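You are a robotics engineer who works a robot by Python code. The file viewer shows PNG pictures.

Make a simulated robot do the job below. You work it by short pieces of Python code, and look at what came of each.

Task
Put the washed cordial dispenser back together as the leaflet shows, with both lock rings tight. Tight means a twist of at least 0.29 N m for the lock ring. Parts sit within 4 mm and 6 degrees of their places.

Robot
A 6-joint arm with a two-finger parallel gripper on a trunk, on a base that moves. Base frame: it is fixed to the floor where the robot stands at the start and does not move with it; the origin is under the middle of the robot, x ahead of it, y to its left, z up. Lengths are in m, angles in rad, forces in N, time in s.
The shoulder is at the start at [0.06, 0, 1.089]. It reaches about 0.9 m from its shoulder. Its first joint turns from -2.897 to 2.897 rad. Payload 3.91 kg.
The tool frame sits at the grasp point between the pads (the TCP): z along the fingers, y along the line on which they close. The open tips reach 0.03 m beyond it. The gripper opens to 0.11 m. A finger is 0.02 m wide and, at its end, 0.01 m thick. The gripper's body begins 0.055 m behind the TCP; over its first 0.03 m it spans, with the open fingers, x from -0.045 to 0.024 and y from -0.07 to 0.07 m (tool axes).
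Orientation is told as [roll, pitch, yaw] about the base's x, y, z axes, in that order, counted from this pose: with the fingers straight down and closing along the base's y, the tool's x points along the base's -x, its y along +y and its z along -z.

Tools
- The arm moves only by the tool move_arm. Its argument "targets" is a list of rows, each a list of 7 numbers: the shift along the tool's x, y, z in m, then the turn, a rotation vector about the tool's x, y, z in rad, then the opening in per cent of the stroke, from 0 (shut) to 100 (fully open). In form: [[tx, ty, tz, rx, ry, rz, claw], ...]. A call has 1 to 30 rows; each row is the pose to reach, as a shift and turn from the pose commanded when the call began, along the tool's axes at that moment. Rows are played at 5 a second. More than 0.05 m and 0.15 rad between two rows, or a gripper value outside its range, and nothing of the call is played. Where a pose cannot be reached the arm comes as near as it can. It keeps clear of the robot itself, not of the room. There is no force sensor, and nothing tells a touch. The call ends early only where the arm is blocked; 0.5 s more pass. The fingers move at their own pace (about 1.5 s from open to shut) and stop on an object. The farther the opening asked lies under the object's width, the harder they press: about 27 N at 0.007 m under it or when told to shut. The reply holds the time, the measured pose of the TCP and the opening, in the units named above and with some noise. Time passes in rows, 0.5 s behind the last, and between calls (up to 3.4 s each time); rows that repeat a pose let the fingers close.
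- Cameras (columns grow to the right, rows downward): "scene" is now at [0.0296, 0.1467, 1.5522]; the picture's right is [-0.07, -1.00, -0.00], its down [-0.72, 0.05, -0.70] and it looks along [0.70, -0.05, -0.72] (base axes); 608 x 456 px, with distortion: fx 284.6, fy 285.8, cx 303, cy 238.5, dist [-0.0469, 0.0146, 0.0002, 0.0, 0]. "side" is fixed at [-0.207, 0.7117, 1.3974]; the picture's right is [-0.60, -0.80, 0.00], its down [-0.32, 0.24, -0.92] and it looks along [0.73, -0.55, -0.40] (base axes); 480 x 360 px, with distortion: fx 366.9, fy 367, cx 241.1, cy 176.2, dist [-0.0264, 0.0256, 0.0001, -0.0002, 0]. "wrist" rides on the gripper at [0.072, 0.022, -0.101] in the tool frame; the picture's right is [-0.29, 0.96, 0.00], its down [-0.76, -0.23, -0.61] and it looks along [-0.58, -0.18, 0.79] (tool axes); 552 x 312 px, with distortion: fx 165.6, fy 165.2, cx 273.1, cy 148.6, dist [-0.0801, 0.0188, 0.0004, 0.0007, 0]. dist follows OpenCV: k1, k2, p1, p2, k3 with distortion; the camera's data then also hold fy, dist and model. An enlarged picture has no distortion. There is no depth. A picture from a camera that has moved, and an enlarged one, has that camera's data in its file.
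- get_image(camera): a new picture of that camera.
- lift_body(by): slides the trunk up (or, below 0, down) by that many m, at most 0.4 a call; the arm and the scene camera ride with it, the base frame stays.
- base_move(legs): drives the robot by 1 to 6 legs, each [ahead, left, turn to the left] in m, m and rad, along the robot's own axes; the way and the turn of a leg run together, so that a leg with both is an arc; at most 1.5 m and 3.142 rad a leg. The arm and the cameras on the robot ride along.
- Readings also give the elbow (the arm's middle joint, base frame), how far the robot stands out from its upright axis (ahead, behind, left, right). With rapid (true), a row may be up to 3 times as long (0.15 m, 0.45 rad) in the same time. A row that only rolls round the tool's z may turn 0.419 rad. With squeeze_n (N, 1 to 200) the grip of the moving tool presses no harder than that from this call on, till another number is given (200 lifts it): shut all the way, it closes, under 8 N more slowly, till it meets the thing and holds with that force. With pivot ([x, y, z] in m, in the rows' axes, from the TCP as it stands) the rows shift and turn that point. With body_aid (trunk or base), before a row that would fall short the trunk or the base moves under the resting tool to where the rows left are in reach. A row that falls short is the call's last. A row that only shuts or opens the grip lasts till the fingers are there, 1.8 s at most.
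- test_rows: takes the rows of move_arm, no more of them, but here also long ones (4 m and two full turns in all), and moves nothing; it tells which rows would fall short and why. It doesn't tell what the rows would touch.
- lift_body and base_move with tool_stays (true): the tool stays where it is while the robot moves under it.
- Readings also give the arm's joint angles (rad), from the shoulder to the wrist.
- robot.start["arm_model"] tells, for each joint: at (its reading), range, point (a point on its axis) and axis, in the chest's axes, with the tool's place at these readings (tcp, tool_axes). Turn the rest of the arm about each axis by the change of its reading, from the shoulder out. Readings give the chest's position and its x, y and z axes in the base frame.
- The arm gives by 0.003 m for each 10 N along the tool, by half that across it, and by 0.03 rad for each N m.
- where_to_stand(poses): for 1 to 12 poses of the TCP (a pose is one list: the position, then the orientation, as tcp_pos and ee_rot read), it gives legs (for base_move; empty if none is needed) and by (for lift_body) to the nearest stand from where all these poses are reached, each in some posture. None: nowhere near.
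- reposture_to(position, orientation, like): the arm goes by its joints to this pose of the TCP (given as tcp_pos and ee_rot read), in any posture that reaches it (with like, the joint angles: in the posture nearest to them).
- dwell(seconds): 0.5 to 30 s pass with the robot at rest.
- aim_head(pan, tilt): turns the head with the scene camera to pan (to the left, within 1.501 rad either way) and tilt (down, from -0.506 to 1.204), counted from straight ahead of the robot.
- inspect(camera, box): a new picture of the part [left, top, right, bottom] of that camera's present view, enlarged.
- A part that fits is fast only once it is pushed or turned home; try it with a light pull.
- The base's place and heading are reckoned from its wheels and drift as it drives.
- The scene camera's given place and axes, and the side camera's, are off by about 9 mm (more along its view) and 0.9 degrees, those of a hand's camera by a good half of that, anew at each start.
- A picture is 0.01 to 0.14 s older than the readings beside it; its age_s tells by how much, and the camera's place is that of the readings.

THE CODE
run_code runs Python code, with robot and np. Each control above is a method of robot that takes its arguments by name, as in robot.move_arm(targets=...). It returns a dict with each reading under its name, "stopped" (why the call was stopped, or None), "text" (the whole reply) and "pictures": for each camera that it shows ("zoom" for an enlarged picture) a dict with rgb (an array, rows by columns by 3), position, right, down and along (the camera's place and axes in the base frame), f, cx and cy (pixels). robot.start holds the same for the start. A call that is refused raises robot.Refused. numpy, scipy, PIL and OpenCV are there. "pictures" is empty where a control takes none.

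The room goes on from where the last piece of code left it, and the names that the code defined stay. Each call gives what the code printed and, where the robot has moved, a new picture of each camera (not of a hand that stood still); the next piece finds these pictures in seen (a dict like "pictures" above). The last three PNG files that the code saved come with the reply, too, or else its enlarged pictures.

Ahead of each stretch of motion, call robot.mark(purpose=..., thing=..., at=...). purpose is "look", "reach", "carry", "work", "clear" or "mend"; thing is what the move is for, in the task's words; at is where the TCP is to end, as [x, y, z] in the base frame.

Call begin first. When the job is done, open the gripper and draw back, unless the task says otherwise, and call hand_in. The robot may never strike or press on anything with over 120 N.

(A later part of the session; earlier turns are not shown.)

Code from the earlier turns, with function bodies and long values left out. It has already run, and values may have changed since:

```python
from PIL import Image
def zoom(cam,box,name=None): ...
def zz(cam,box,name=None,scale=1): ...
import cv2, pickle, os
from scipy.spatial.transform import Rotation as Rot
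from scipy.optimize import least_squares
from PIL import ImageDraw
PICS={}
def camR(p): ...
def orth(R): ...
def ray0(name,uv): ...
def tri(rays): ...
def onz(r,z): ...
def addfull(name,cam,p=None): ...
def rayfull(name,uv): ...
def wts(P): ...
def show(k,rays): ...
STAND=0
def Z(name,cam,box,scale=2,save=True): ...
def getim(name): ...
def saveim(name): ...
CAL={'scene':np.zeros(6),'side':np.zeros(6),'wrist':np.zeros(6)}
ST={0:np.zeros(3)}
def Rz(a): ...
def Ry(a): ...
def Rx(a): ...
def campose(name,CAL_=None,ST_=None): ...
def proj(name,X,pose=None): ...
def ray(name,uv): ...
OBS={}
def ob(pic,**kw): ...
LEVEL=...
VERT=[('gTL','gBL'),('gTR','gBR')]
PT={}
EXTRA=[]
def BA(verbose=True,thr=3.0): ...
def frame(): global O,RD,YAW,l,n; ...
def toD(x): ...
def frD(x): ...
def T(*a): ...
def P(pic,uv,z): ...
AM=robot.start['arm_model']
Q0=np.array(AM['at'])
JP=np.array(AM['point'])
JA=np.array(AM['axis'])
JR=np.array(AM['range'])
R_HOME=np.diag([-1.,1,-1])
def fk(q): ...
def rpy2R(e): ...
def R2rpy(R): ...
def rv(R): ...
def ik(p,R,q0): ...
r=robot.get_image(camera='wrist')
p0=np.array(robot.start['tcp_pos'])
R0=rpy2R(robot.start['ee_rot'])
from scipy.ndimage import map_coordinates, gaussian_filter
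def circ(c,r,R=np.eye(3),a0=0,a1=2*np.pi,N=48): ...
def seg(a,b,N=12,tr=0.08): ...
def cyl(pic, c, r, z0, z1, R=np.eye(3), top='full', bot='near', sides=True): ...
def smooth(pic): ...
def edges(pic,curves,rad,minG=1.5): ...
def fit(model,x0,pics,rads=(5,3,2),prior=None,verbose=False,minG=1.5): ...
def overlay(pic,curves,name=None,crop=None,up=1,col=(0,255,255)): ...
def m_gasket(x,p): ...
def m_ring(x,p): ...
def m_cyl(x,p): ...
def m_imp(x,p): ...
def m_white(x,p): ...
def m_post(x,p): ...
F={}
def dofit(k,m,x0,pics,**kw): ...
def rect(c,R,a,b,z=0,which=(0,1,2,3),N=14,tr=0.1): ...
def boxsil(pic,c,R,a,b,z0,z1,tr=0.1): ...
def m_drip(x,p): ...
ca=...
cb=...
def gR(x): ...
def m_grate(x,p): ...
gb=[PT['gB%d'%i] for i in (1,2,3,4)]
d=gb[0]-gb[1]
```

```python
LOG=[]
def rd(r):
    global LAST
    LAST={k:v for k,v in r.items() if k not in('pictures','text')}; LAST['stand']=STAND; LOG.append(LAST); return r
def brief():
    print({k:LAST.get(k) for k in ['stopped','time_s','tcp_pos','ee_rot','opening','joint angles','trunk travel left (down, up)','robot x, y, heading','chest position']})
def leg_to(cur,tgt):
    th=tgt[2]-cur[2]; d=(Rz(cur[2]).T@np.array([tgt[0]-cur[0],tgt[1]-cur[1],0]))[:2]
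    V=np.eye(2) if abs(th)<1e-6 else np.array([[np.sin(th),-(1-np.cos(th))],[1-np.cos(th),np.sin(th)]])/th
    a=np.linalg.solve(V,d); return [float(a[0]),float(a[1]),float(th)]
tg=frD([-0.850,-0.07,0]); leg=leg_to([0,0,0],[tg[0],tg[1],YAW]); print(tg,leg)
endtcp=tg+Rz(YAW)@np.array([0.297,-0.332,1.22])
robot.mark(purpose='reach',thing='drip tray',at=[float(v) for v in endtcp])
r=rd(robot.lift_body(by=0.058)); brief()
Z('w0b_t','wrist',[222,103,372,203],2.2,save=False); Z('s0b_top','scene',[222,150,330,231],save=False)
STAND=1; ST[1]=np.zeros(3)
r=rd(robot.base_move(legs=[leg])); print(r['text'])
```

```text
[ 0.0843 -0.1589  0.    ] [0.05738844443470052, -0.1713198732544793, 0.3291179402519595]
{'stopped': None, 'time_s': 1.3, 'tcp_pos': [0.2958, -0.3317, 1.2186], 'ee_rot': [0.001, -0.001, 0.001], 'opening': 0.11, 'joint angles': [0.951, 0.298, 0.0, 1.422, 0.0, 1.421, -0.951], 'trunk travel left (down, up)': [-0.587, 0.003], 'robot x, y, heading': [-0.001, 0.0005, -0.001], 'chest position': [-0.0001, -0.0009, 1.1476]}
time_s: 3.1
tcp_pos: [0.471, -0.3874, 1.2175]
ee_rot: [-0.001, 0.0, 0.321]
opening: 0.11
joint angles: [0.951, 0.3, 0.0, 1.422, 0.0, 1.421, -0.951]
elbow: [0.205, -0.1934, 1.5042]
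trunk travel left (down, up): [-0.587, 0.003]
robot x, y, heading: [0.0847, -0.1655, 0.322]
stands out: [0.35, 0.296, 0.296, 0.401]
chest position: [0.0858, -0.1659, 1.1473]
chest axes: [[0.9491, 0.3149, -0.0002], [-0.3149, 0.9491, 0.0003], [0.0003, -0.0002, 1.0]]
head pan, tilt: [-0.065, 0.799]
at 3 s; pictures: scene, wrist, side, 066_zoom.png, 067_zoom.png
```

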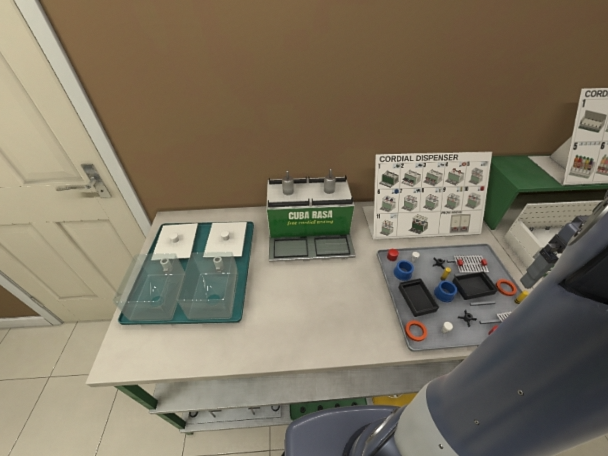

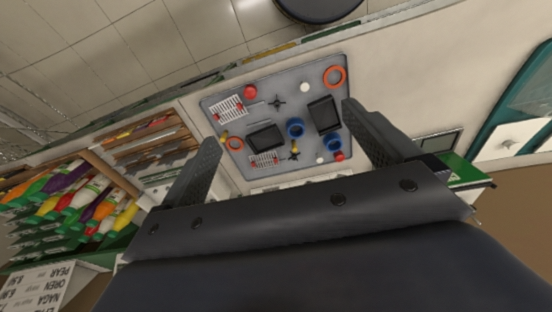

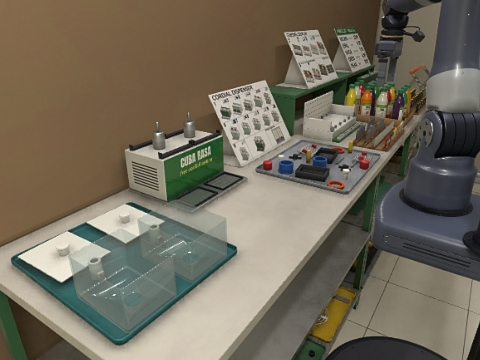

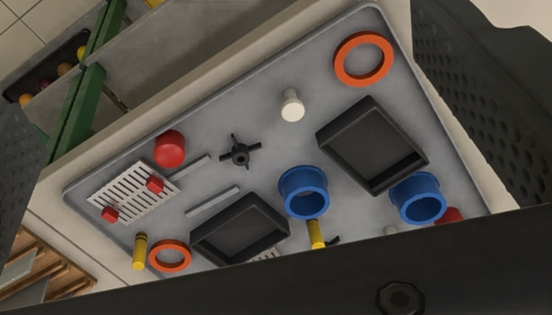

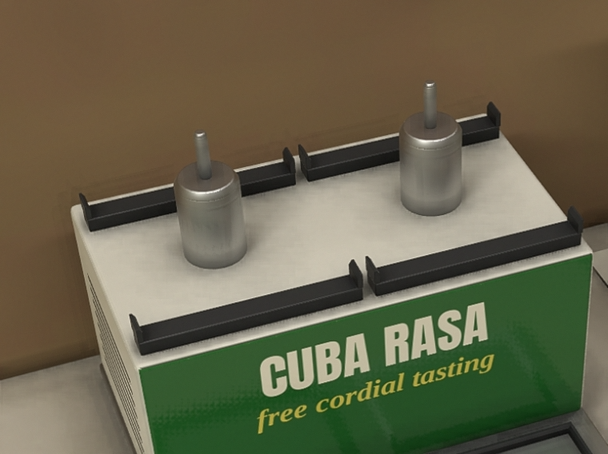

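```python
def gradim(pic):
    p=PICS[pic]
    if 'gx' not in p:
        sm=smooth(pic); p['gx']=np.gradient(sm,axis=1); p['gy']=np.gradient(sm,axis=0)
    return p['gx'],p['gy']
def coarse(pic,curves,R=20):
    gx,gy=gradim(pic); s=PICS[pic]['scale']; H,W,_=gx.shape; U=[];N=[]
    for cv in curves:
        uv=(proj(pic,cv)+0.5)/s-0.5; tg=np.gradient(uv,axis=0); tg/=np.linalg.norm(tg,axis=1)[:,None]+1e-9; U.append(uv);N.append(np.stack([-tg[:,1],tg[:,0]],1))
    U=np.concatenate(U);N=np.concatenate(N); best=(-1,0,0)
    dx,dy=np.meshgrid(np.arange(-R,R+1),np.arange(-R,R+1)); dx=dx.ravel();dy=dy.ravel()
    X=np.clip(np.round(U[None,:,0]+dx[:,None]).astype(int),0,W-1);Y=np.clip(np.round(U[None,:,1]+dy[:,None]).astype(int),0,H-1)
    g=np.linalg.norm(gx[Y,X]*N[None,:,0,None]+gy[Y,X]*N[None,:,1,None],axis=-1); sc=np.minimum(g,8).mean(1)
    i=np.argmax(sc); return np.array([dx[i],dy[i]],float)
def locate(k,pic,R=15,m=None,x=None):
    if m is None: m,x,_=F[k]
    o,Rc=campose(pic); p=PICS[pic]; d=(x[:3]-o)@Rc
    if d[2]<0.03: return None
    uv=proj(pic,x[:3]); H,W,_=p['rgb'].shape
    if not(15<uv[0]<W*p['scale']-15 and 15<uv[1]<H*p['scale']-15): return None
    sh=coarse(pic,m(x,pic),R) if R>0 else np.zeros(2)
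    def mm(y,pp):
        xx=x.copy(); xx[:3]+=Rc[:,0]*y[0]+Rc[:,1]*y[1]; return m(xx,pp)
    y=fit(mm,sh*d[2]/p['f'],[pic],rads=(3,2))
    return proj(pic,x[:3]+Rc[:,0]*y[0]+Rc[:,1]*y[1]),fit.q
def m_post(x,p): return cyl(p,[x[0],x[1],0],x[3],x[2],x[2]+0.047,top=None)
for k in ('poL','poR'): dofit(k,m_post,F[k][1][:4],['s0_top','d0_top'])
Z('w1_t','wrist',[190,45,365,180],2.2); Z('s1_t','scene',[372,240,530,355]); Z('s1_top','scene',[255,165,365,265])
Z('d1_hand','side',[360,0,440,65],2.5,save=False)
```

```text
poL [  -0.4   73.2 1004.8] [19.9] 0.99
poR [  -0.6  -72.1 1004.9] [19.9] 1.0
at 3 s; pictures: w1_t.png, s1_t.png, s1_top.png
```

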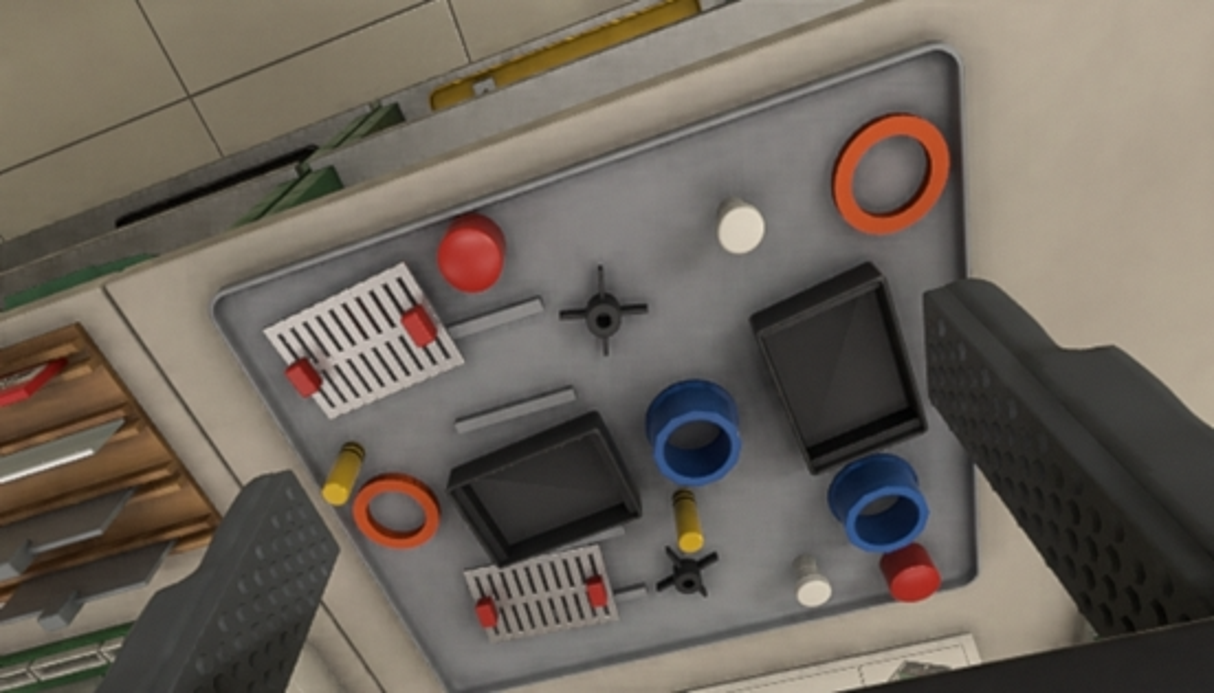

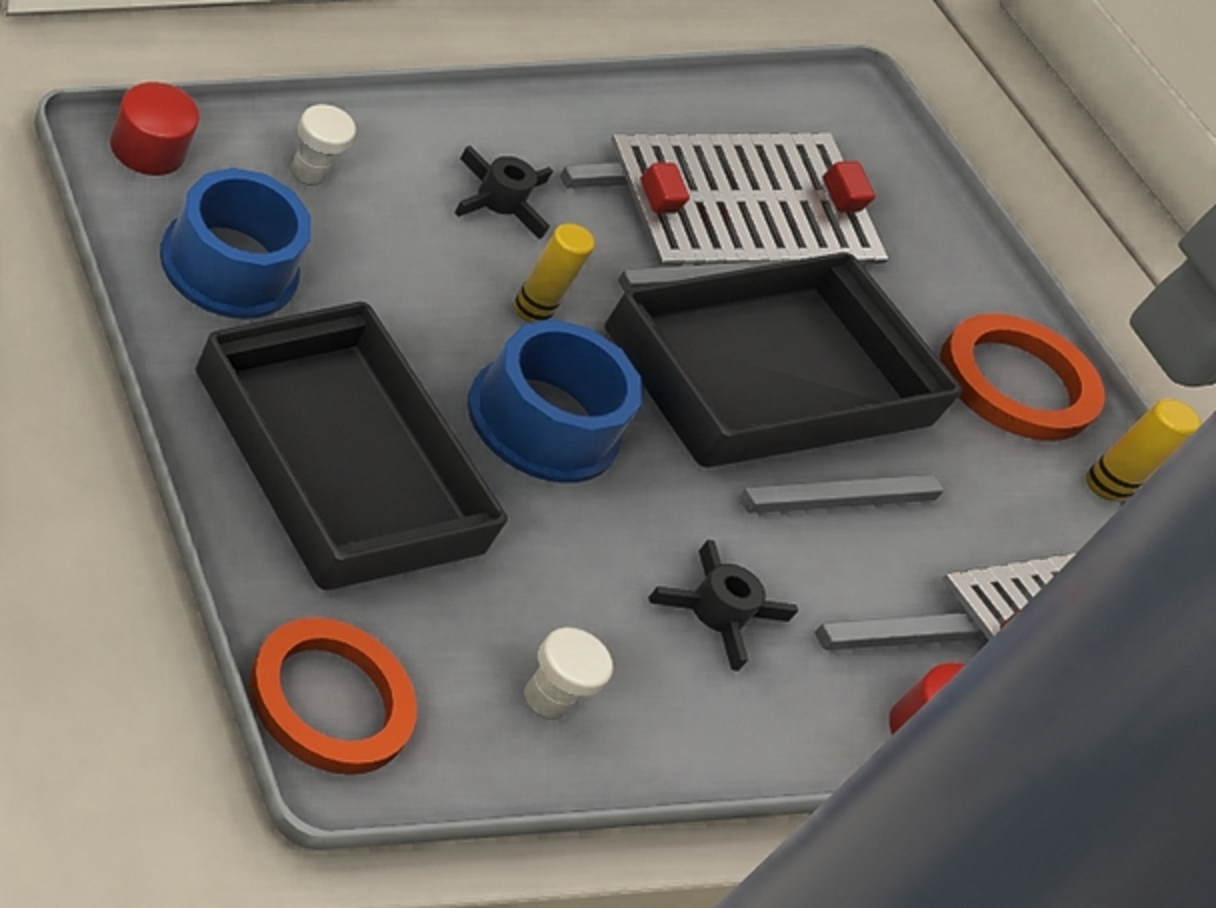

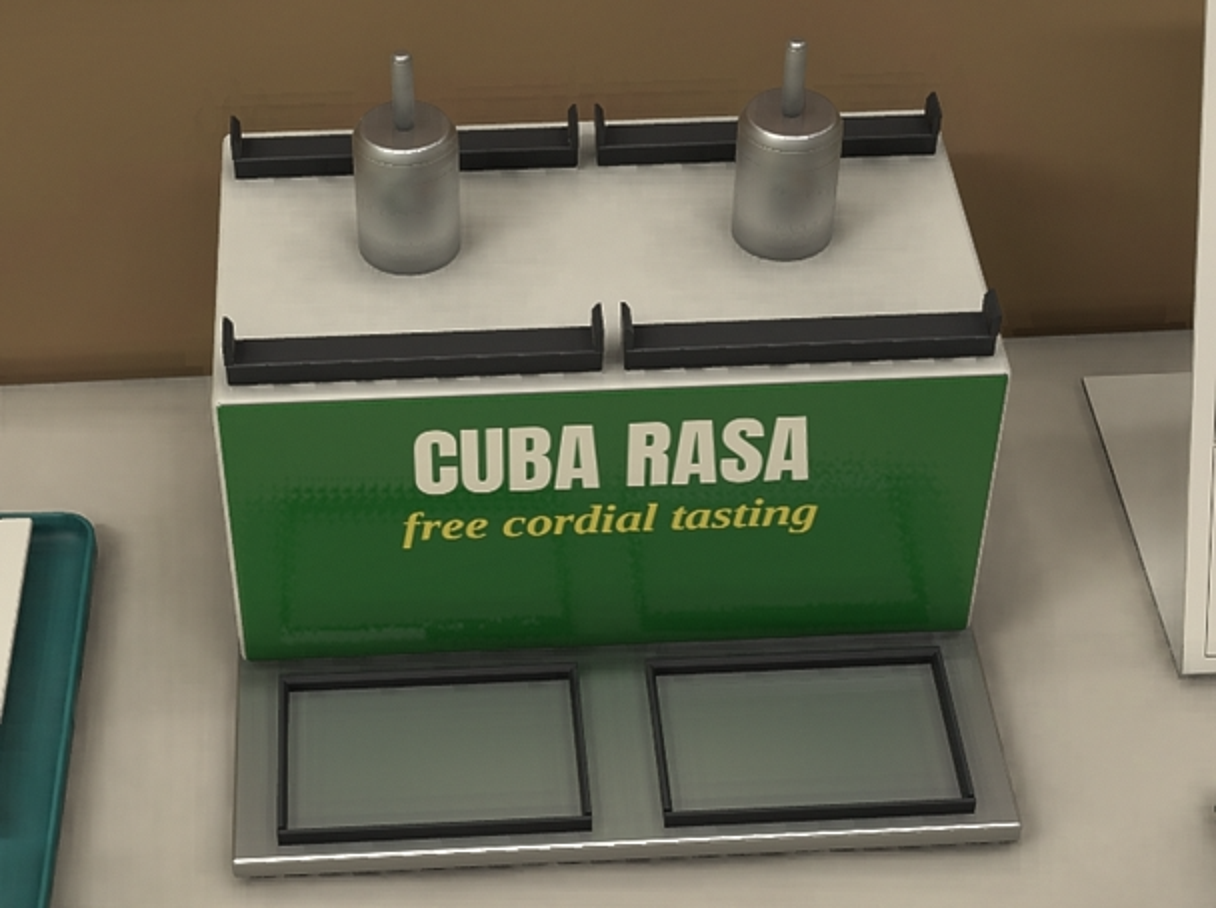

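```python
for k in ['w0_t','w0b_t','w1_t','s0_top','s0b_top','s1_top']: print(k,PICS[k]['position'],PICS[k]['right'],PICS[k]['along'])
ob('s1_top',shL=(401,57),shR=(796,44),gTL=(218,406),gTR=(1007,374),gBL=(245,659),gBR=(968,629),r1=(229,385),r2=(602,370),r3=(625,369),r4=(994,354),r5=(236,179),fL1=(279,675),fL2=(578,665),fL3=(592,819),fL4=(278,832),fR1=(646,660),fR2=(941,648),fR3=(975,801),fR4=(665,815))
ob('s1_t',gA1=(613,135),gA2=(830,132),gA3=(887,259),gA4=(662,261),gB1=(948,575))
ob('w1_t',gB1=(465,363),gB2=(332,418),gB3=(264,329),gB4=(404,263),gA4=(598,545),gA3=(465,571),gA2=(491,641),gA1=(619,618))
def auto(pic,keys,R=12,qmin=0.7,quiet=False):
    out=[]
    for k in keys:
        z=locate(k,pic,R)
        if z is None: continue
        if z[1]>=qmin: OBS.setdefault('m_'+k,{})[pic]=z[0]
        out.append((k,np.round(z[0]-proj(pic,F[k][1][:3]),1).tolist(),round(z[1],2)))
    if not quiet: print(pic,out)
allk=['gaA','gaB','riA','riB','piA','piB','imA','imB','whA','whB','reA','reB','drA','drB']
for k in allk+['poL','poR']:
    for p in F[k][2]: auto(p,[k],R=0,quiet=True)
auto('s1_top',['poL','poR'],R=20); auto('s0b_top',['poL','poR']); auto('s1_t',[k for k in allk if k!='reB'],R=14); auto('w1_t',allk,R=10); auto('w0b_t',['gaA','gaB','riA','riB','piB','imB','whB','reB','drA']); auto('w0_t',['gaA','imB','whB','reB','drA'])
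```

```text
w0_t [ 0.2248 -0.3097  1.2628] [ 0.2903  0.9569 -0.    ] [ 0.5819 -0.1767 -0.7938]
w0b_t [ 0.224  -0.309   1.3213] [ 0.2911  0.9567 -0.0009] [ 0.5802 -0.1772 -0.795 ]
w1_t [ 0.3961 -0.3897  1.3207] [-0.0251  0.9997 -0.001 ] [ 0.6079  0.0145 -0.7939]
s0_top [0.0296 0.1467 1.5522] [-0.0653 -0.9979 -0.0002] [ 0.6953 -0.0454 -0.7173]
s0b_top [0.0297 0.1467 1.6099] [-0.0653 -0.9979 -0.0002] [ 0.6953 -0.0454 -0.7173]
s1_top [ 0.0673 -0.0177  1.6099] [ 0.2522 -0.9677 -0.0003] [ 0.6742  0.1759 -0.7173]
s1_top [('poL', [15.1, -1.9], 0.98), ('poR', [15.2, -0.9], 0.98)]
s0b_top [('poL', [0.0, 0.9], 1.0), ('poR', [-0.5, 0.9], 0.96)]
s1_t [('gaA', [11.0, 1.9], 0.94), ('gaB', [15.1, 5.2], 0.97), ('riA', [11.6, 1.4], 0.92), ('riB', [12.4, 3.1], 0.97), ('piA', [12.6, 2.7], 0.78), ('piB', [15.4, 5.4], 0.89), ('imA', [12.8, 2.5], 0.91), ('imB', [12.2, 3.9], 0.97), ('whA', [12.7, 1.5], 0.82), ('whB', [11.2, 3.3], 0.93), ('reA', [11.9, 1.2], 1.0), ('drA', [10.8, 2.3], 0.82), ('drB', [13.2, 4.0], 0.88)]
w1_t [('gaA', [-7.3, -3.0], 1.0), ('gaB', [-10.9, -1.2], 0.97), ('riA', [-7.2, 1.4], 0.86), ('riB', [-8.2, -0.9], 0.91), ('piA', [-8.6, 1.2], 1.0), ('piB', [-12.2, -1.7], 1.0), ('imA', [-8.3, 1.5], 0.91), ('imB', [-8.2, -2.6], 0.86), ('whA', [-5.5, 8.5], 0.71), ('whB', [-5.6, -0.9], 0.55), ('reA', [-7.3, 2.7], 0.88), ('reB', [-10.6, -5.5], 0.9), ('drA', [-18.3, 3.3], 0.88), ('drB', [-8.4, -1.5], 1.0)]
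w0b_t [('gaA', [1.2, -2.5], 0.97), ('gaB', [-2.0, 2.4], 1.0), ('riA', [2.9, 2.0], 0.89), ('riB', [0.8, 1.0], 0.94), ('piB', [-2.4, 2.5], 1.0), ('imB', [0.3, 0.0], 0.93), ('whB', [1.1, -1.8], 0.82), ('reB', [-1.9, 0.1], 0.92), ('drA', [2.1, -1.3], 0.82)]
w0_t [('gaA', [1.7, -1.5], 0.98), ('imB', [1.1, 1.0], 0.9), ('whB', [1.9, -0.6], 0.84), ('reB', [-1.1, 1.4], 0.89), ('drA', [3.0, 0.3], 0.8)]
at 3 s; pictures: none, as the robot has not moved
```

```python
del OBS['m_drA']['w1_t']; del OBS['m_whA']['w1_t']
LEVEL+= [['m_gaA','m_gaB'],['m_riA','m_riB'],['m_piA','m_piB'],['m_imA','m_imB'],['m_whA','m_whB'],['m_reA','m_reB'],['m_drA','m_drB'],['m_poL','m_poR']]
import time
def BA(verbose=True,thr=3.5):
    inlev={k for g in LEVEL for k in g}
    nv=lambda k:len({tuple(np.round(PICS[p]['position'],2)) for p in OBS[k]})
    names=[k for k in OBS if nv(k)>=2 or (k in inlev and k in PT)]
    for k in names:
        if k not in PT: PT[k]=tri([ray(p,uv) for p,uv in OBS[k].items()])[0]
    sts=[s for s in ST if s!=0]; cams=['scene','side','wrist']
    x=np.concatenate([CAL[c] for c in cams]+[ST[s] for s in sts]+[PT[k] for k in names]); off=18+3*len(sts); idx={k:i for i,k in enumerate(names)}
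    bypic={}
    for k in names:
        for p,uv in OBS[k].items(): bypic.setdefault(p,[]).append((idx[k],uv))
    bp={p:(np.array([i for i,_ in v]),np.array([uv for _,uv in v])) for p,v in bypic.items()}
    sig=np.concatenate([[.005,.005,.008,.009,.009,.009]]*2+[[.003,.003,.005,.005,.005,.005]])
    def unpack(x):
        C={c:x[6*i:6*i+6] for i,c in enumerate(cams)}; S={0:np.zeros(3)}; S.update({s:x[18+3*i:21+3*i] for i,s in enumerate(sts)})
        return C,S,x[off:].reshape(-1,3)
    def wt(p):
        q=PICS[p]; return q.get('sig',0.6*q['scale'] if q['cam']!='wrist' else 0.8*q['scale'])
    def rimg(x):
        C,S,P=unpack(x); return np.concatenate([((proj(p,P[ii],campose(p,C,S))-uv)/wt(p)).ravel() for p,(ii,uv) in bp.items()])
    own=np.concatenate([np.repeat(ii,2) for p,(ii,uv) in bp.items()])
    def rpri(x):
        C,S,P=unpack(x); r=[x[:18]/sig, x[18:off]/0.05]
        for g in LEVEL:
            z=np.array([P[idx[k],2] for k in g if k in idx]); 
            if len(z): r.append((z-z.mean())/0.0003)
        for a,b in VERT: r.append((P[idx[a],:2]-P[idx[b],:2])/0.0007)
        for f in EXTRA: r.append(np.ravel(f(C,S,lambda k:P[idx[k]])))
        return np.concatenate(r)
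    h=1e-6
    for it in range(8):
        r1=rimg(x); J1=np.zeros((len(r1),len(x)))
        for j in range(off):
            y=x.copy();y[j]+=h;J1[:,j]=(rimg(y)-r1)/h
        for a in range(3):
            y=x.copy();y[off+a::3]+=h; J1[np.arange(len(r1)),off+3*own+a]=(rimg(y)-r1)/h
        r2=rpri(x)
        if it<2: J2=np.stack([(rpri(x+h*np.eye(len(x))[j])-r2)/h for j in range(len(x))],1)
        w=1/np.sqrt(1+(r1/2)**2) if it>0 else np.ones(len(r1))
        Hh=J1.T@(J1*w[:,None])+J2.T@J2; x=x-np.linalg.solve(Hh,J1.T@(w*r1)+J2.T@r2)
    C,S,P=unpack(x); CAL.update(C); ST.update(S)
    for k in names: PT[k]=P[idx[k]].copy()
    sd=np.sqrt(np.diag(np.linalg.inv(Hh)))
    if verbose:
        for i,c in enumerate(cams): print(c,np.round(CAL[c]*1000,1),'+-',np.round(sd[6*i:6*i+6]*1000,1))
        for s in sts: print('stand',s,np.round(ST[s]*1000,1))
        al=[]
        for p,(ii,uv) in bp.items():
            e=proj(p,P[ii])-uv; al+=list(np.linalg.norm(e,axis=1))
            for i,ee in zip(ii,e):
                if np.linalg.norm(ee)>thr: print('  big',p,names[i],np.round(ee,1))
        print('rms px',np.sqrt(np.mean(np.square(al))), 'sd shL',np.round(1000*sd[off+3*idx['shL']:off+3*idx['shL']+3],1))
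    oy=YAW; frame()
    for k in F:
        if 'm_'+k in PT:
            F[k][1][:3]=PT['m_'+k]
            if k[:2]=='dr': F[k][1][3]+=YAW-oy
t=time.time(); BA(); print(time.time()-t)
print(np.degrees(YAW),O)
for k in F: print(k,np.round(toD(F[k][1][:3])*1000,1))
```

```text
scene [-3.3 -1.5 -2.1  1.1 -2.1 -5.6] +- [2.6 2.5 3.7 1.3 2.5 2.4]
side [ 2.3  0.8 -0.4 -4.9 -1.6  1. ] +- [3.5 2.9 4.2 1.  3.  1.6]
wrist [-0.4  0.2  1.5 -0.5 -1.5  3.2] +- [2.6 2.5 3.7 2.1 2.9 2.8]
stand 1 [-1.3  0.5  5.8]
rms px 1.010229442962223 sd shL [3.9 3.7 3.3]
0.7781944274902344
18.94931923043144 [0.8654 0.1822 0.    ]
gaA [-475.7 -266.7  871.7]
gaB [-353.9 -607.5  871.6]
riA [-271.4 -292.5  896.9]
riB [-360.1 -398.5  897. ]
piA [-305.  -417.1  914.1]
piB [-405.1 -615.4  914.1]
imA [-241.9 -429.   879.9]
imB [-448.5 -431.3  880. ]
whA [-221.3 -345.5  896.6]
whB [-480.5 -348.3  896.6]
reA [-201.9 -276.   888.9]
reB [-505.  -489.1  889. ]
poL [   0.3   72.8 1007.2]
poR [   0.1  -72.7 1007.2]
drA [-372.2 -305.5  888. ]
drB [-343.5 -502.7  887.9]
at 3 s; pictures: none, as the robot has not moved
```

```python
# camera->tool nominal transform
RCT=orth(R_HOME.T@camR(robot.start['pictures']['wrist'])); PCT=np.array([0.072,0.022,-0.101])
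def ori(yaw,tilt=0,roll=0): return Rz(np.radians(yaw))@Ry(-np.radians(tilt))@Rx(np.radians(roll))@R_HOME
def rep2D(p,R):
    s=ST[STAND]; Q=Rz(s[2]); return toD(Q@np.asarray(p)+[s[0],s[1],0]),RD.T@Q@R
def D2rep(p,R):
    s=ST[STAND]; Q=Rz(s[2]); return Q.T@(frD(p)-[s[0],s[1],0]),Q.T@RD@R
def eul(R):
    e=Rot.from_matrix(R@R_HOME.T).as_euler('ZYX',degrees=True); return np.array([e[0],-e[1],e[2]])
def camtool(p):
    R=orth(camR(p))@RCT.T; return np.array(p['position'])-R@PCT,R
CT=[]
def actual():
    p=robot.get_image(camera='wrist')['pictures']['wrist']; return camtool(p)
CMD=[np.array(LAST['tcp_pos']),rpy2R([0,0,LAST['robot x, y, heading'][2]])]
CLAW=100.
def wp(p,yaw,tilt=0,roll=0,op=None,v=0.04,tip=0.0):
    # p is the point 'tip' beyond the TCP, in the dispenser frame; op in mm
    return dict(p=np.array(p,float)-ori(yaw,tilt,roll)[:,2]*tip,e=np.array([yaw,tilt,roll],float),op=op,v=v)
def plan(W,win=2.5,w=7.0):
    p,R=rep2D(*CMD); e=eul(R)
    e[0]+=360*np.round((plan.yaw-e[0])/360)
    K=[np.concatenate([p,e])]; tt=[0]; ops=[]
    for q in W:
        k=np.concatenate([q['p'],q['e']]); dR=np.degrees(np.linalg.norm(rv(ori(*K[-1][3:]).T@ori(*k[3:]))))
        dR=max(dR,abs(k[3]-K[-1][3]))
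        dt=max(np.linalg.norm(k[:3]-K[-1][:3])/q['v'],dR/q.get('w',w),1e-3)
        if q['op'] is not None: ops.append((tt[-1],q['op']))
        K.append(k); tt.append(tt[-1]+dt)
    K=np.array(K); tt=np.array(tt); N=max(1,int(np.ceil(tt[-1]+win-0.3))); sc=(tt[-1]+win)/N; out=[]; cl=CLAW
    for i in range(1,N+1):
        ts=np.linspace(i*sc-win,i*sc,21); k=np.array([np.interp(ts,tt,K[:,j]).mean() for j in range(6)])
        if i==N: k=K[-1]
        for t0,o in ops:
            if i*sc-(win/2 if t0>0 else 0)>=t0: cl=o/110*100
        out.append((k,cl))
    return out
plan.yaw=0.
def rows_of(S):
    rows=[]
    for k,cl in S:
        p,R=D2rep(k[:3],ori(*k[3:])); rows.append([float(a) for a in [*(CMD[1].T@(p-CMD[0])),*rv(CMD[1].T@R),cl]])
    return rows
def status():
    pa,Ra=actual(); CT.append((pa,Ra,LAST['tcp_pos'],LAST['ee_rot']))
    p,R=rep2D(pa,Ra); pc,Rc=rep2D(*CMD)
    print('t',LAST['time_s'],'stop',LAST['stopped'],'tcpD',np.round(p*1000,1),'eul',np.round(eul(R),2),'err mm',np.round((p-pc)*1000,1),'deg',np.round(np.degrees(rv(R@Rc.T)),2),'open',LAST['opening'],'q',LAST['joint angles'],'trunk',LAST['trunk travel left (down, up)'][1])
    return p,R
def run(S,check=True,quiet=False,**kw):
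    global CMD,CLAW
    while S:
        nS=len(S) if len(S)<=30 else int(np.ceil(len(S)/np.ceil(len(S)/30)))
        part,S=S[:nS],S[nS:]; rows=rows_of(part)
        if check:
            t=robot.test_rows(targets=rows)['text']
            if 'every row is in reach' not in t: print('NOT RUN:',t); return False
        r=rd(robot.move_arm(targets=rows,**kw)); k,cl=part[-1]
        CMD=list(D2rep(k[:3],ori(*k[3:]))); CLAW=cl; plan.yaw=k[3]
        if r['stopped'] or 'short' in r['text']: print('STOPPED',r['text']); status(); return False
    if not quiet: status()
    return True
def go(*W,win=2.5,**kw): return run(plan(W,win),**kw)
def mark(purpose,thing,w): robot.mark(purpose=purpose,thing=thing,at=[float(a) for a in D2rep(w['p'],np.eye(3))[0]])
ZF=0.863
xa=F['drA'][1]; ya=np.degrees(xa[3]-YAW); ca=toD(xa[:3]); ey=ori(ya)[:,1]
gA=ca-ey*0.050; gA[2]=ZF+0.010
print(ya,gA)
mark('reach','drip tray',wp(gA,ya,15,tip=0.03))
S=plan([wp(gA+[0,0,0.10],ya,15,op=32,tip=0.03),wp(gA+[0,0,0.05],ya,15,tip=0.03,v=0.03)]); print(len(S))
run(S)
def ZP(name,cam,X,half,scale=2,save=True):
    # enlarge round the dispenser-frame point X; half = half width in px of the plain picture
    p=robot.get_image(camera=cam)['pictures'][cam]; q=dict(p); q.update(cam=cam,scale=1,stand=STAND); PICS['_t']=q
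    o,R=campose('_t'); Y=(frD(X)-o)@R; K=np.array([[p['f'],0,p['cx']],[0,p['fy'],p['cy']],[0,0,1]])
    uv=cv2.projectPoints(Y[None],np.zeros(3),np.zeros(3),K,np.array(p['dist']))[0][0,0]; H,W,_=p['rgb'].shape; hh=half*H/W
    u=np.clip(uv[0],half,W-half); v=np.clip(uv[1],hh,H-hh)
    return Z(name,cam,[u-half,v-hh,u+half,v+hh],scale,save)
Z('w2','wrist',[110,0,440,190],2.2); ZP('d2','side',gA+[0,0,0.12],70,2.5); ZP('s2','scene',gA+[0,0,0.1],75)
```

```text
-80.17269010616658 [-0.4215 -0.3141  0.873 ]
16
t 7.3 stop None tcpD [-424.1 -307.4  954.8] eul [-80.3   14.89  -0.05] err mm [-1.3 -0.9  2.8] deg [ 0.1   0.07 -0.14] open 0.0323 q [0.461, 0.735, 0.0, 1.756, -0.419, 0.534, 1.285] trunk 0.003
at 7 s; pictures: scene, wrist, side, w2.png, d2.png, s2.png
```

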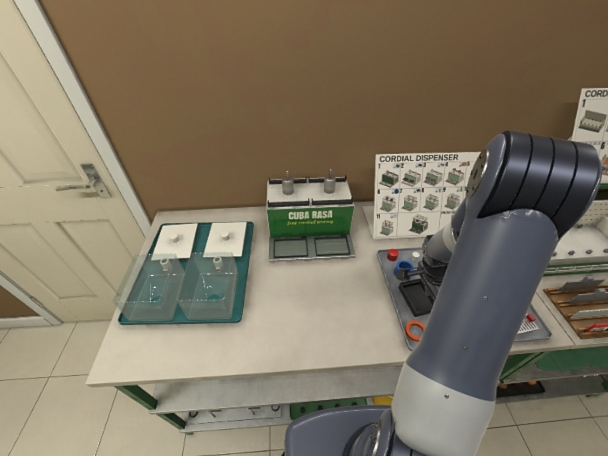

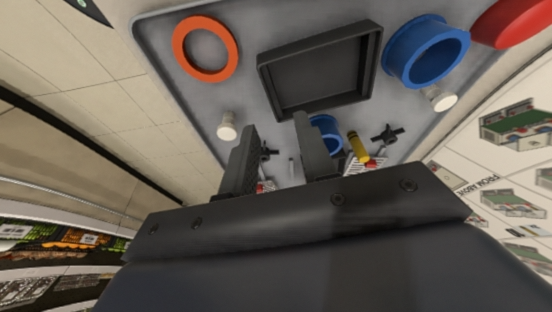

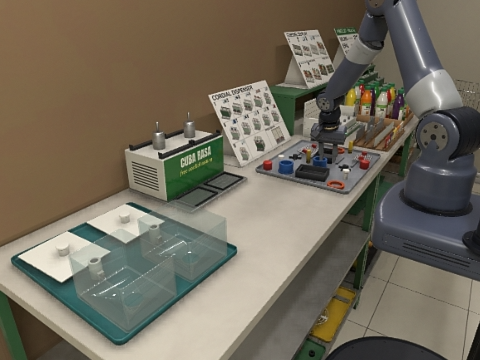

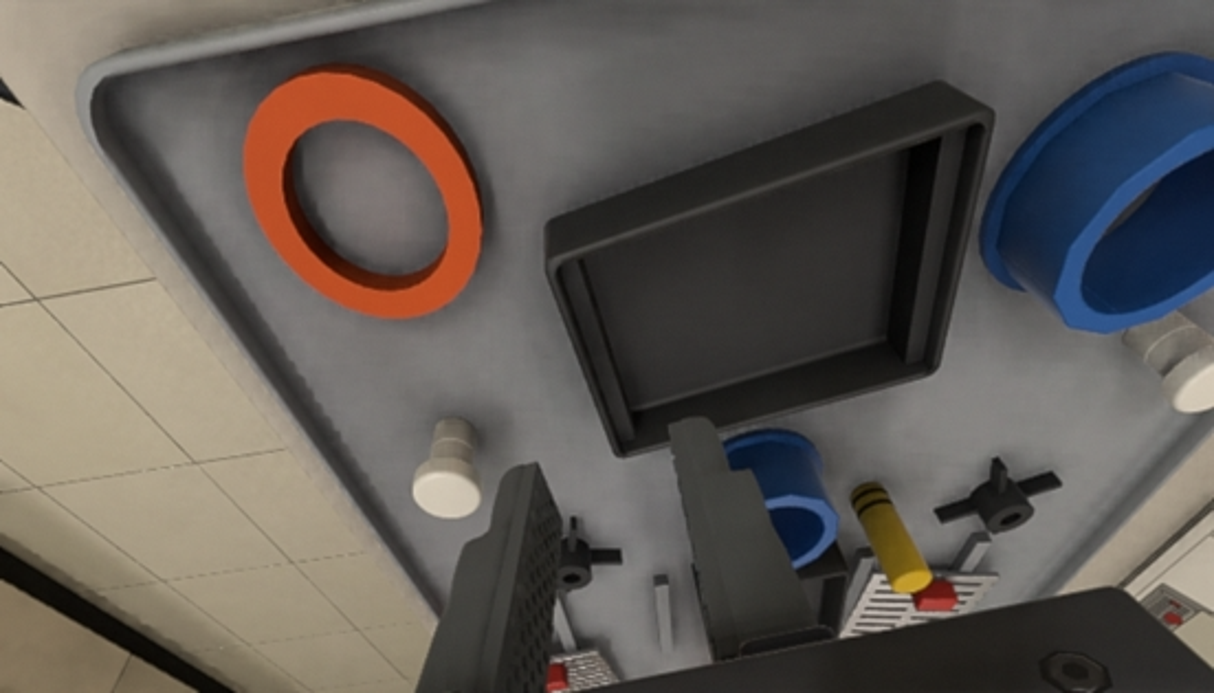

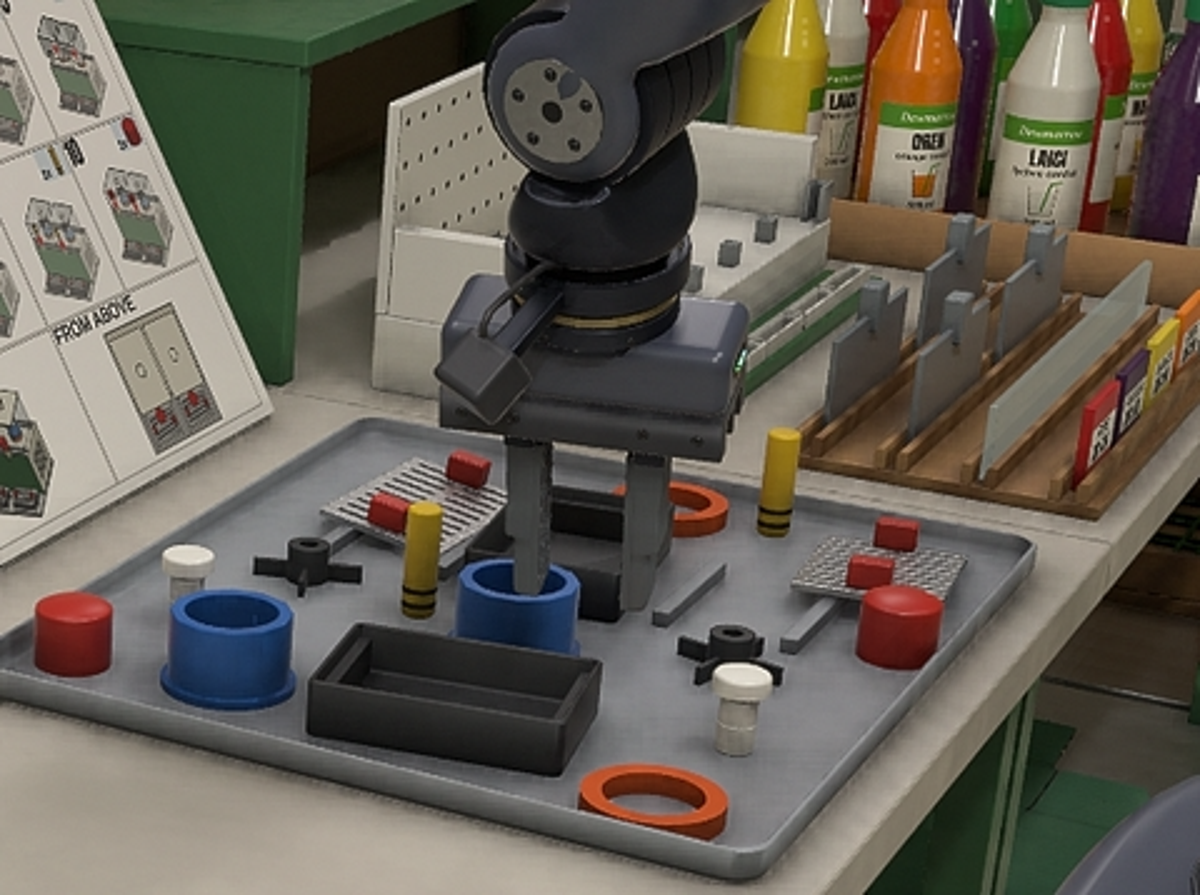

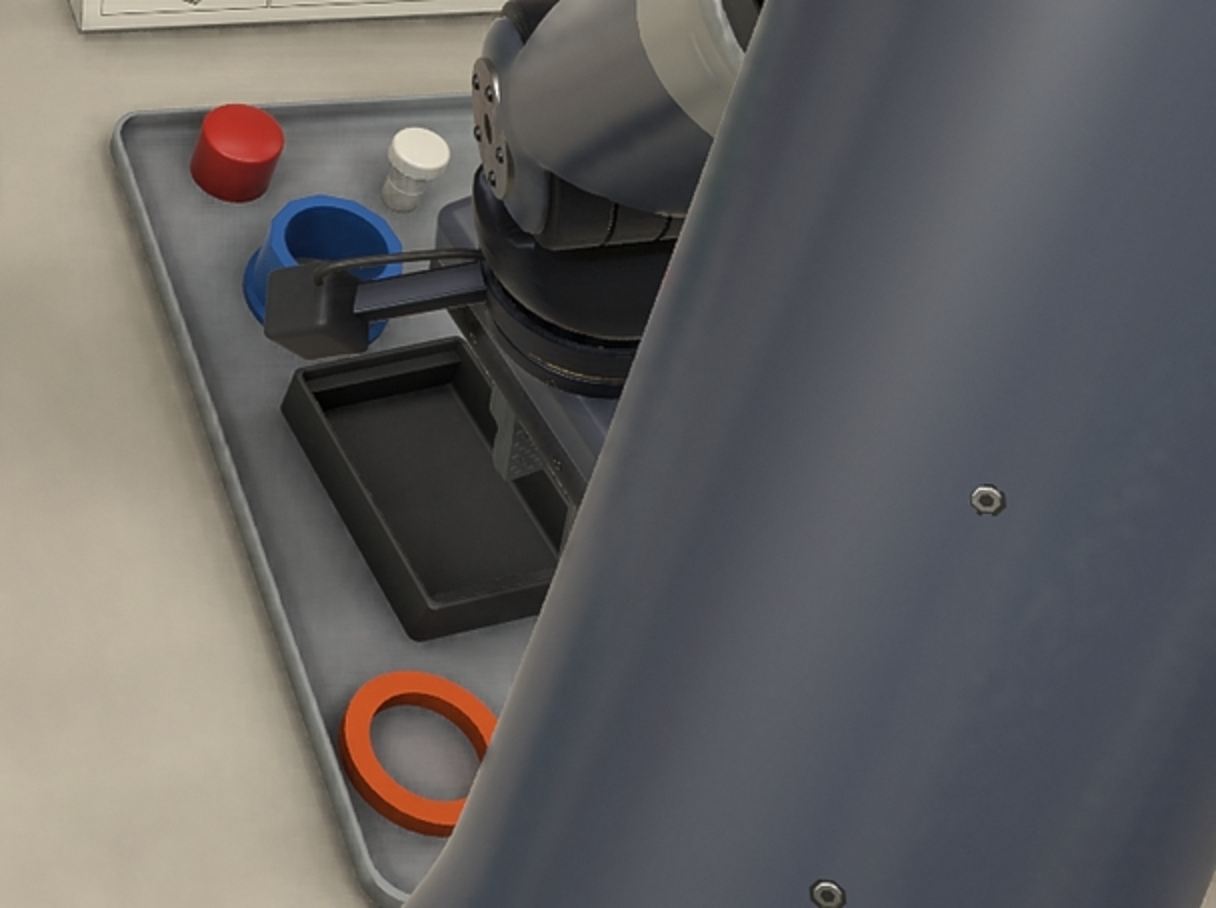

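```python
auto('w2',['gaA','riA','piA','imA','imB','whB','drA'],R=14)
Z('w2b','wrist',[330,0,552,150],2.2,save=False); auto('w2b',['riA','whA','reA','imA','piA'],R=14)
BA()
def toolpts(pic,Pt,pose=None):
    pa,Ra=pose if pose is not None else actual(); p,R=rep2D(pa,Ra); return frD(p+np.asarray(Pt)@R.T)
def fingers(op):
    C=[]
    for s in (-1,1):
        for x in (-0.01,0.01): C.append(seg([x,s*op/2,-0.05],[x,s*op/2,0.03],30,0))
        C.append(seg([-.01,s*op/2,0.03],[.01,s*op/2,0.03],10,0)); C.append(seg([.01,s*op/2,0.03],[.01,s*(op/2+.01),0.03],6,0))
    return C
def body():
    C=[]
    for z in (-0.055,-0.085): C+=rect([-0.0105,0,z],np.eye(3),0.069,0.14,N=25,tr=0)
    return C
A=actual()
overlay('w2',[toolpts('w2',c,A) for c in fingers(0.032)+body()],'ov1',crop=(380,380,900,693),up=2)
overlay('d2',[toolpts('d2',c,A) for c in fingers(0.032)+body()],'ov2',crop=(400,250,800,650),up=2.2)
print([ (np.round(1000*(c[1].T@(np.array(c[2])-c[0])),1)) for c in CT])
for k,rdg in (('w0_t',robot.start),('w0b_t',LOG[0]),('w1_t',LOG[1])):
    p,R=camtool(PICS[k]); print(np.round(1000*R.T@(np.array(rdg['tcp_pos'])-p),1),np.round(rv(R.T@rpy2R(rdg['ee_rot']))*1000,1))
```

```text
w2 [('gaA', [-0.9, -10.4], 0.9), ('riA', [3.6, -8.5], 0.9), ('piA', [1.7, -2.0], 0.99), ('imA', [1.6, -2.4], 0.94), ('imB', [-0.5, -2.7], 0.8), ('whB', [-1.5, -5.0], 0.79), ('drA', [4.4, -10.8], 0.72)]
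w2b [('riA', [6.4, -11.1], 0.79), ('whA', [5.4, -6.4], 0.72), ('reA', [11.0, -11.1], 0.66), ('imA', [2.4, -2.7], 0.94)]
scene [-4.1 -1.5 -0.9  1.1 -2.3 -6.1] +- [1.6 2.2 2.6 1.1 2.1 2.1]
side [ 1.7  1.5  0.4 -4.7 -2.   0.8] +- [3.2 2.6 3.4 0.9 2.5 1.4]
wrist [ 0.   0.9  2.5  0.3 -0.   2.3] +- [1.  1.9 2.1 1.5 2.4 2.4]
stand 1 [-1.1  0.3  5.9]
  big w2 m_drA [-2.2  3. ]
rms px 1.0460741065514663 sd shL [2.1 2.1 2.8]
[array([-0.3,  2.4,  1.6])]
[-0.  -0.   1.7] [-1. -1. -1.]
[-0.  -0.6  1.6] [-1.2 -3.1 -1.7]
[0.1 0.7 2.2] [ 0.2 -0.4 -1.3]
at 7 s; pictures: ov1.png, ov2.png
```

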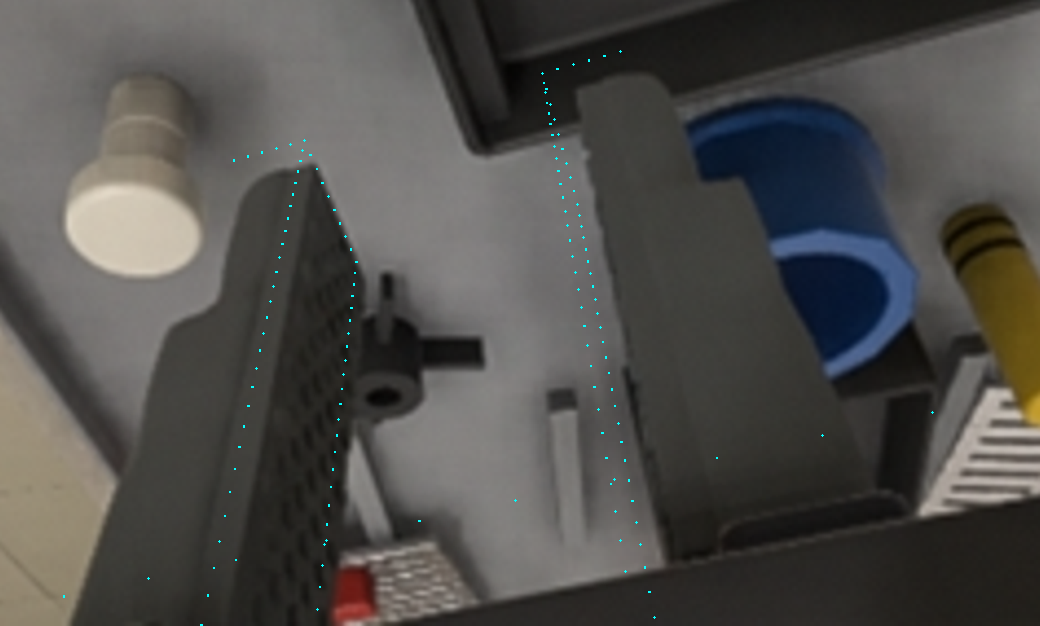

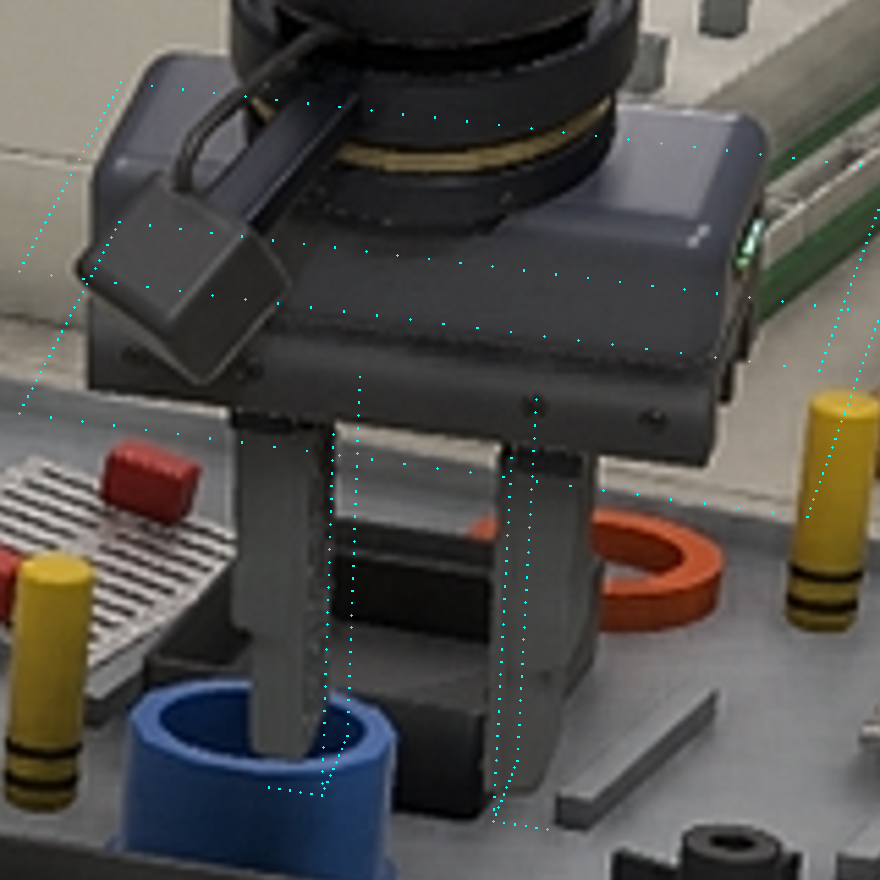

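```python
Z('w2f','wrist',[215,100,345,195],2.2)
ZP('d2f','side',gA+[0,0,0.10],40,2.5)
im=getim('d2f'); a=np.array(im).astype(float); Image.fromarray((255*(a/255)**0.6).astype(np.uint8)).save('d2f.png')
im=getim('w2f'); a=np.array(im).astype(float); Image.fromarray((255*(a/255)**0.6).astype(np.uint8)).save('w2f.png')
```

```text
at 7 s; pictures: d2f.png, w2f.png
```

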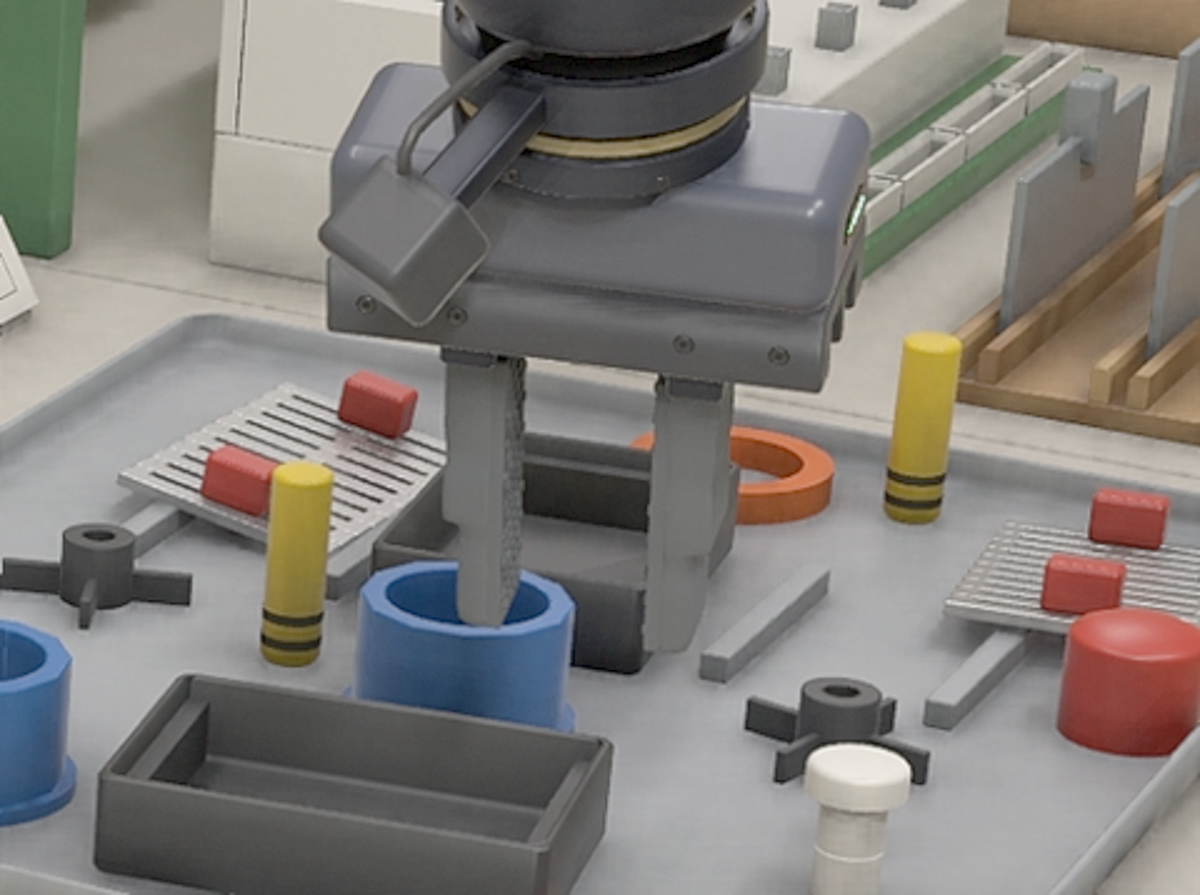

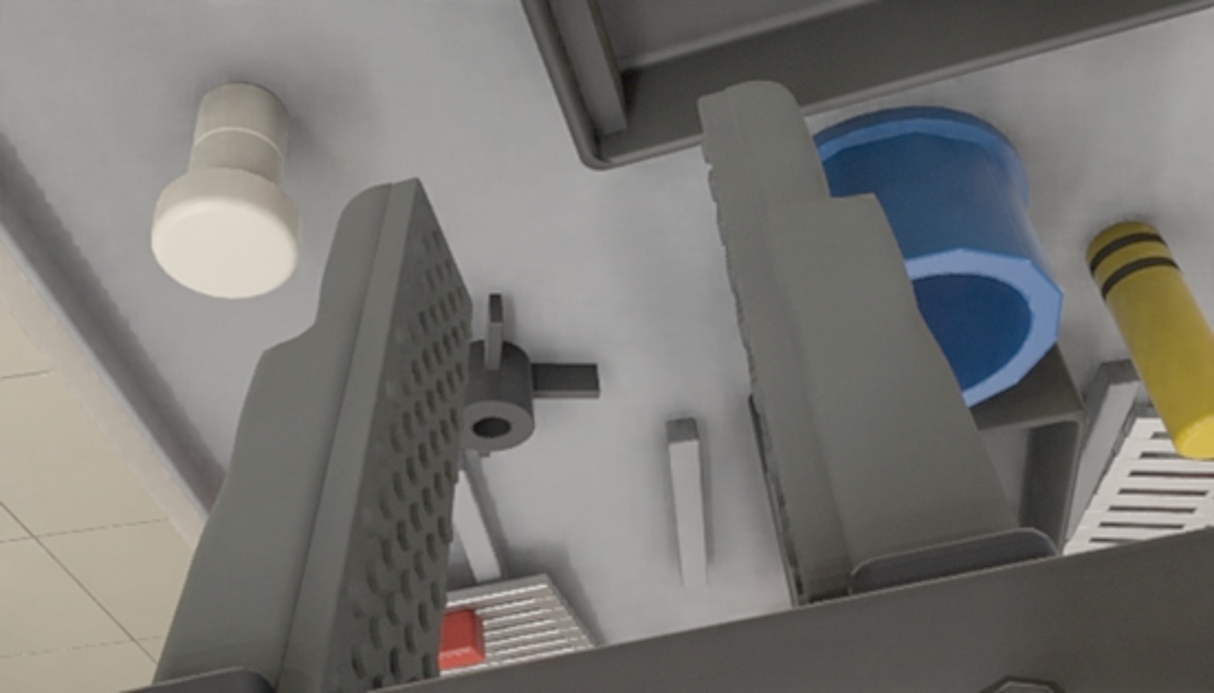

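```python
PCT=np.array([0.072,0.022,-0.1028])
Z('w2g','wrist',[130,150,440,290],2.2)
A=actual(); pA,RA=rep2D(*A)
def totool(x,pR=None):
    p,R=pR if pR is not None else (pA,RA); return (toD(x)-p)@R
for k,(a,b) in {'tip+':((698,99),(499,627)),'tip-':((417,178),(644,648)),'step+':((874,194),(444,520)),'step-':((262,353),(708,555))}.items():
    x,e=T('w2f',a,'d2f',b); print(k,np.round(totool(x)*1000,1),e)
```

```text
tip+ [ 9.6 19.8 22. ] [0.1, 0.1]
tip- [  9.5 -14.1  21.8] [0.0, 0.0]
step+ [ 9.  33.6 -5.7] [0.1, 0.1]
step- [  9.8 -27.7  -7.1] [0.1, 0.1]
at 7 s; pictures: w2g.png
```

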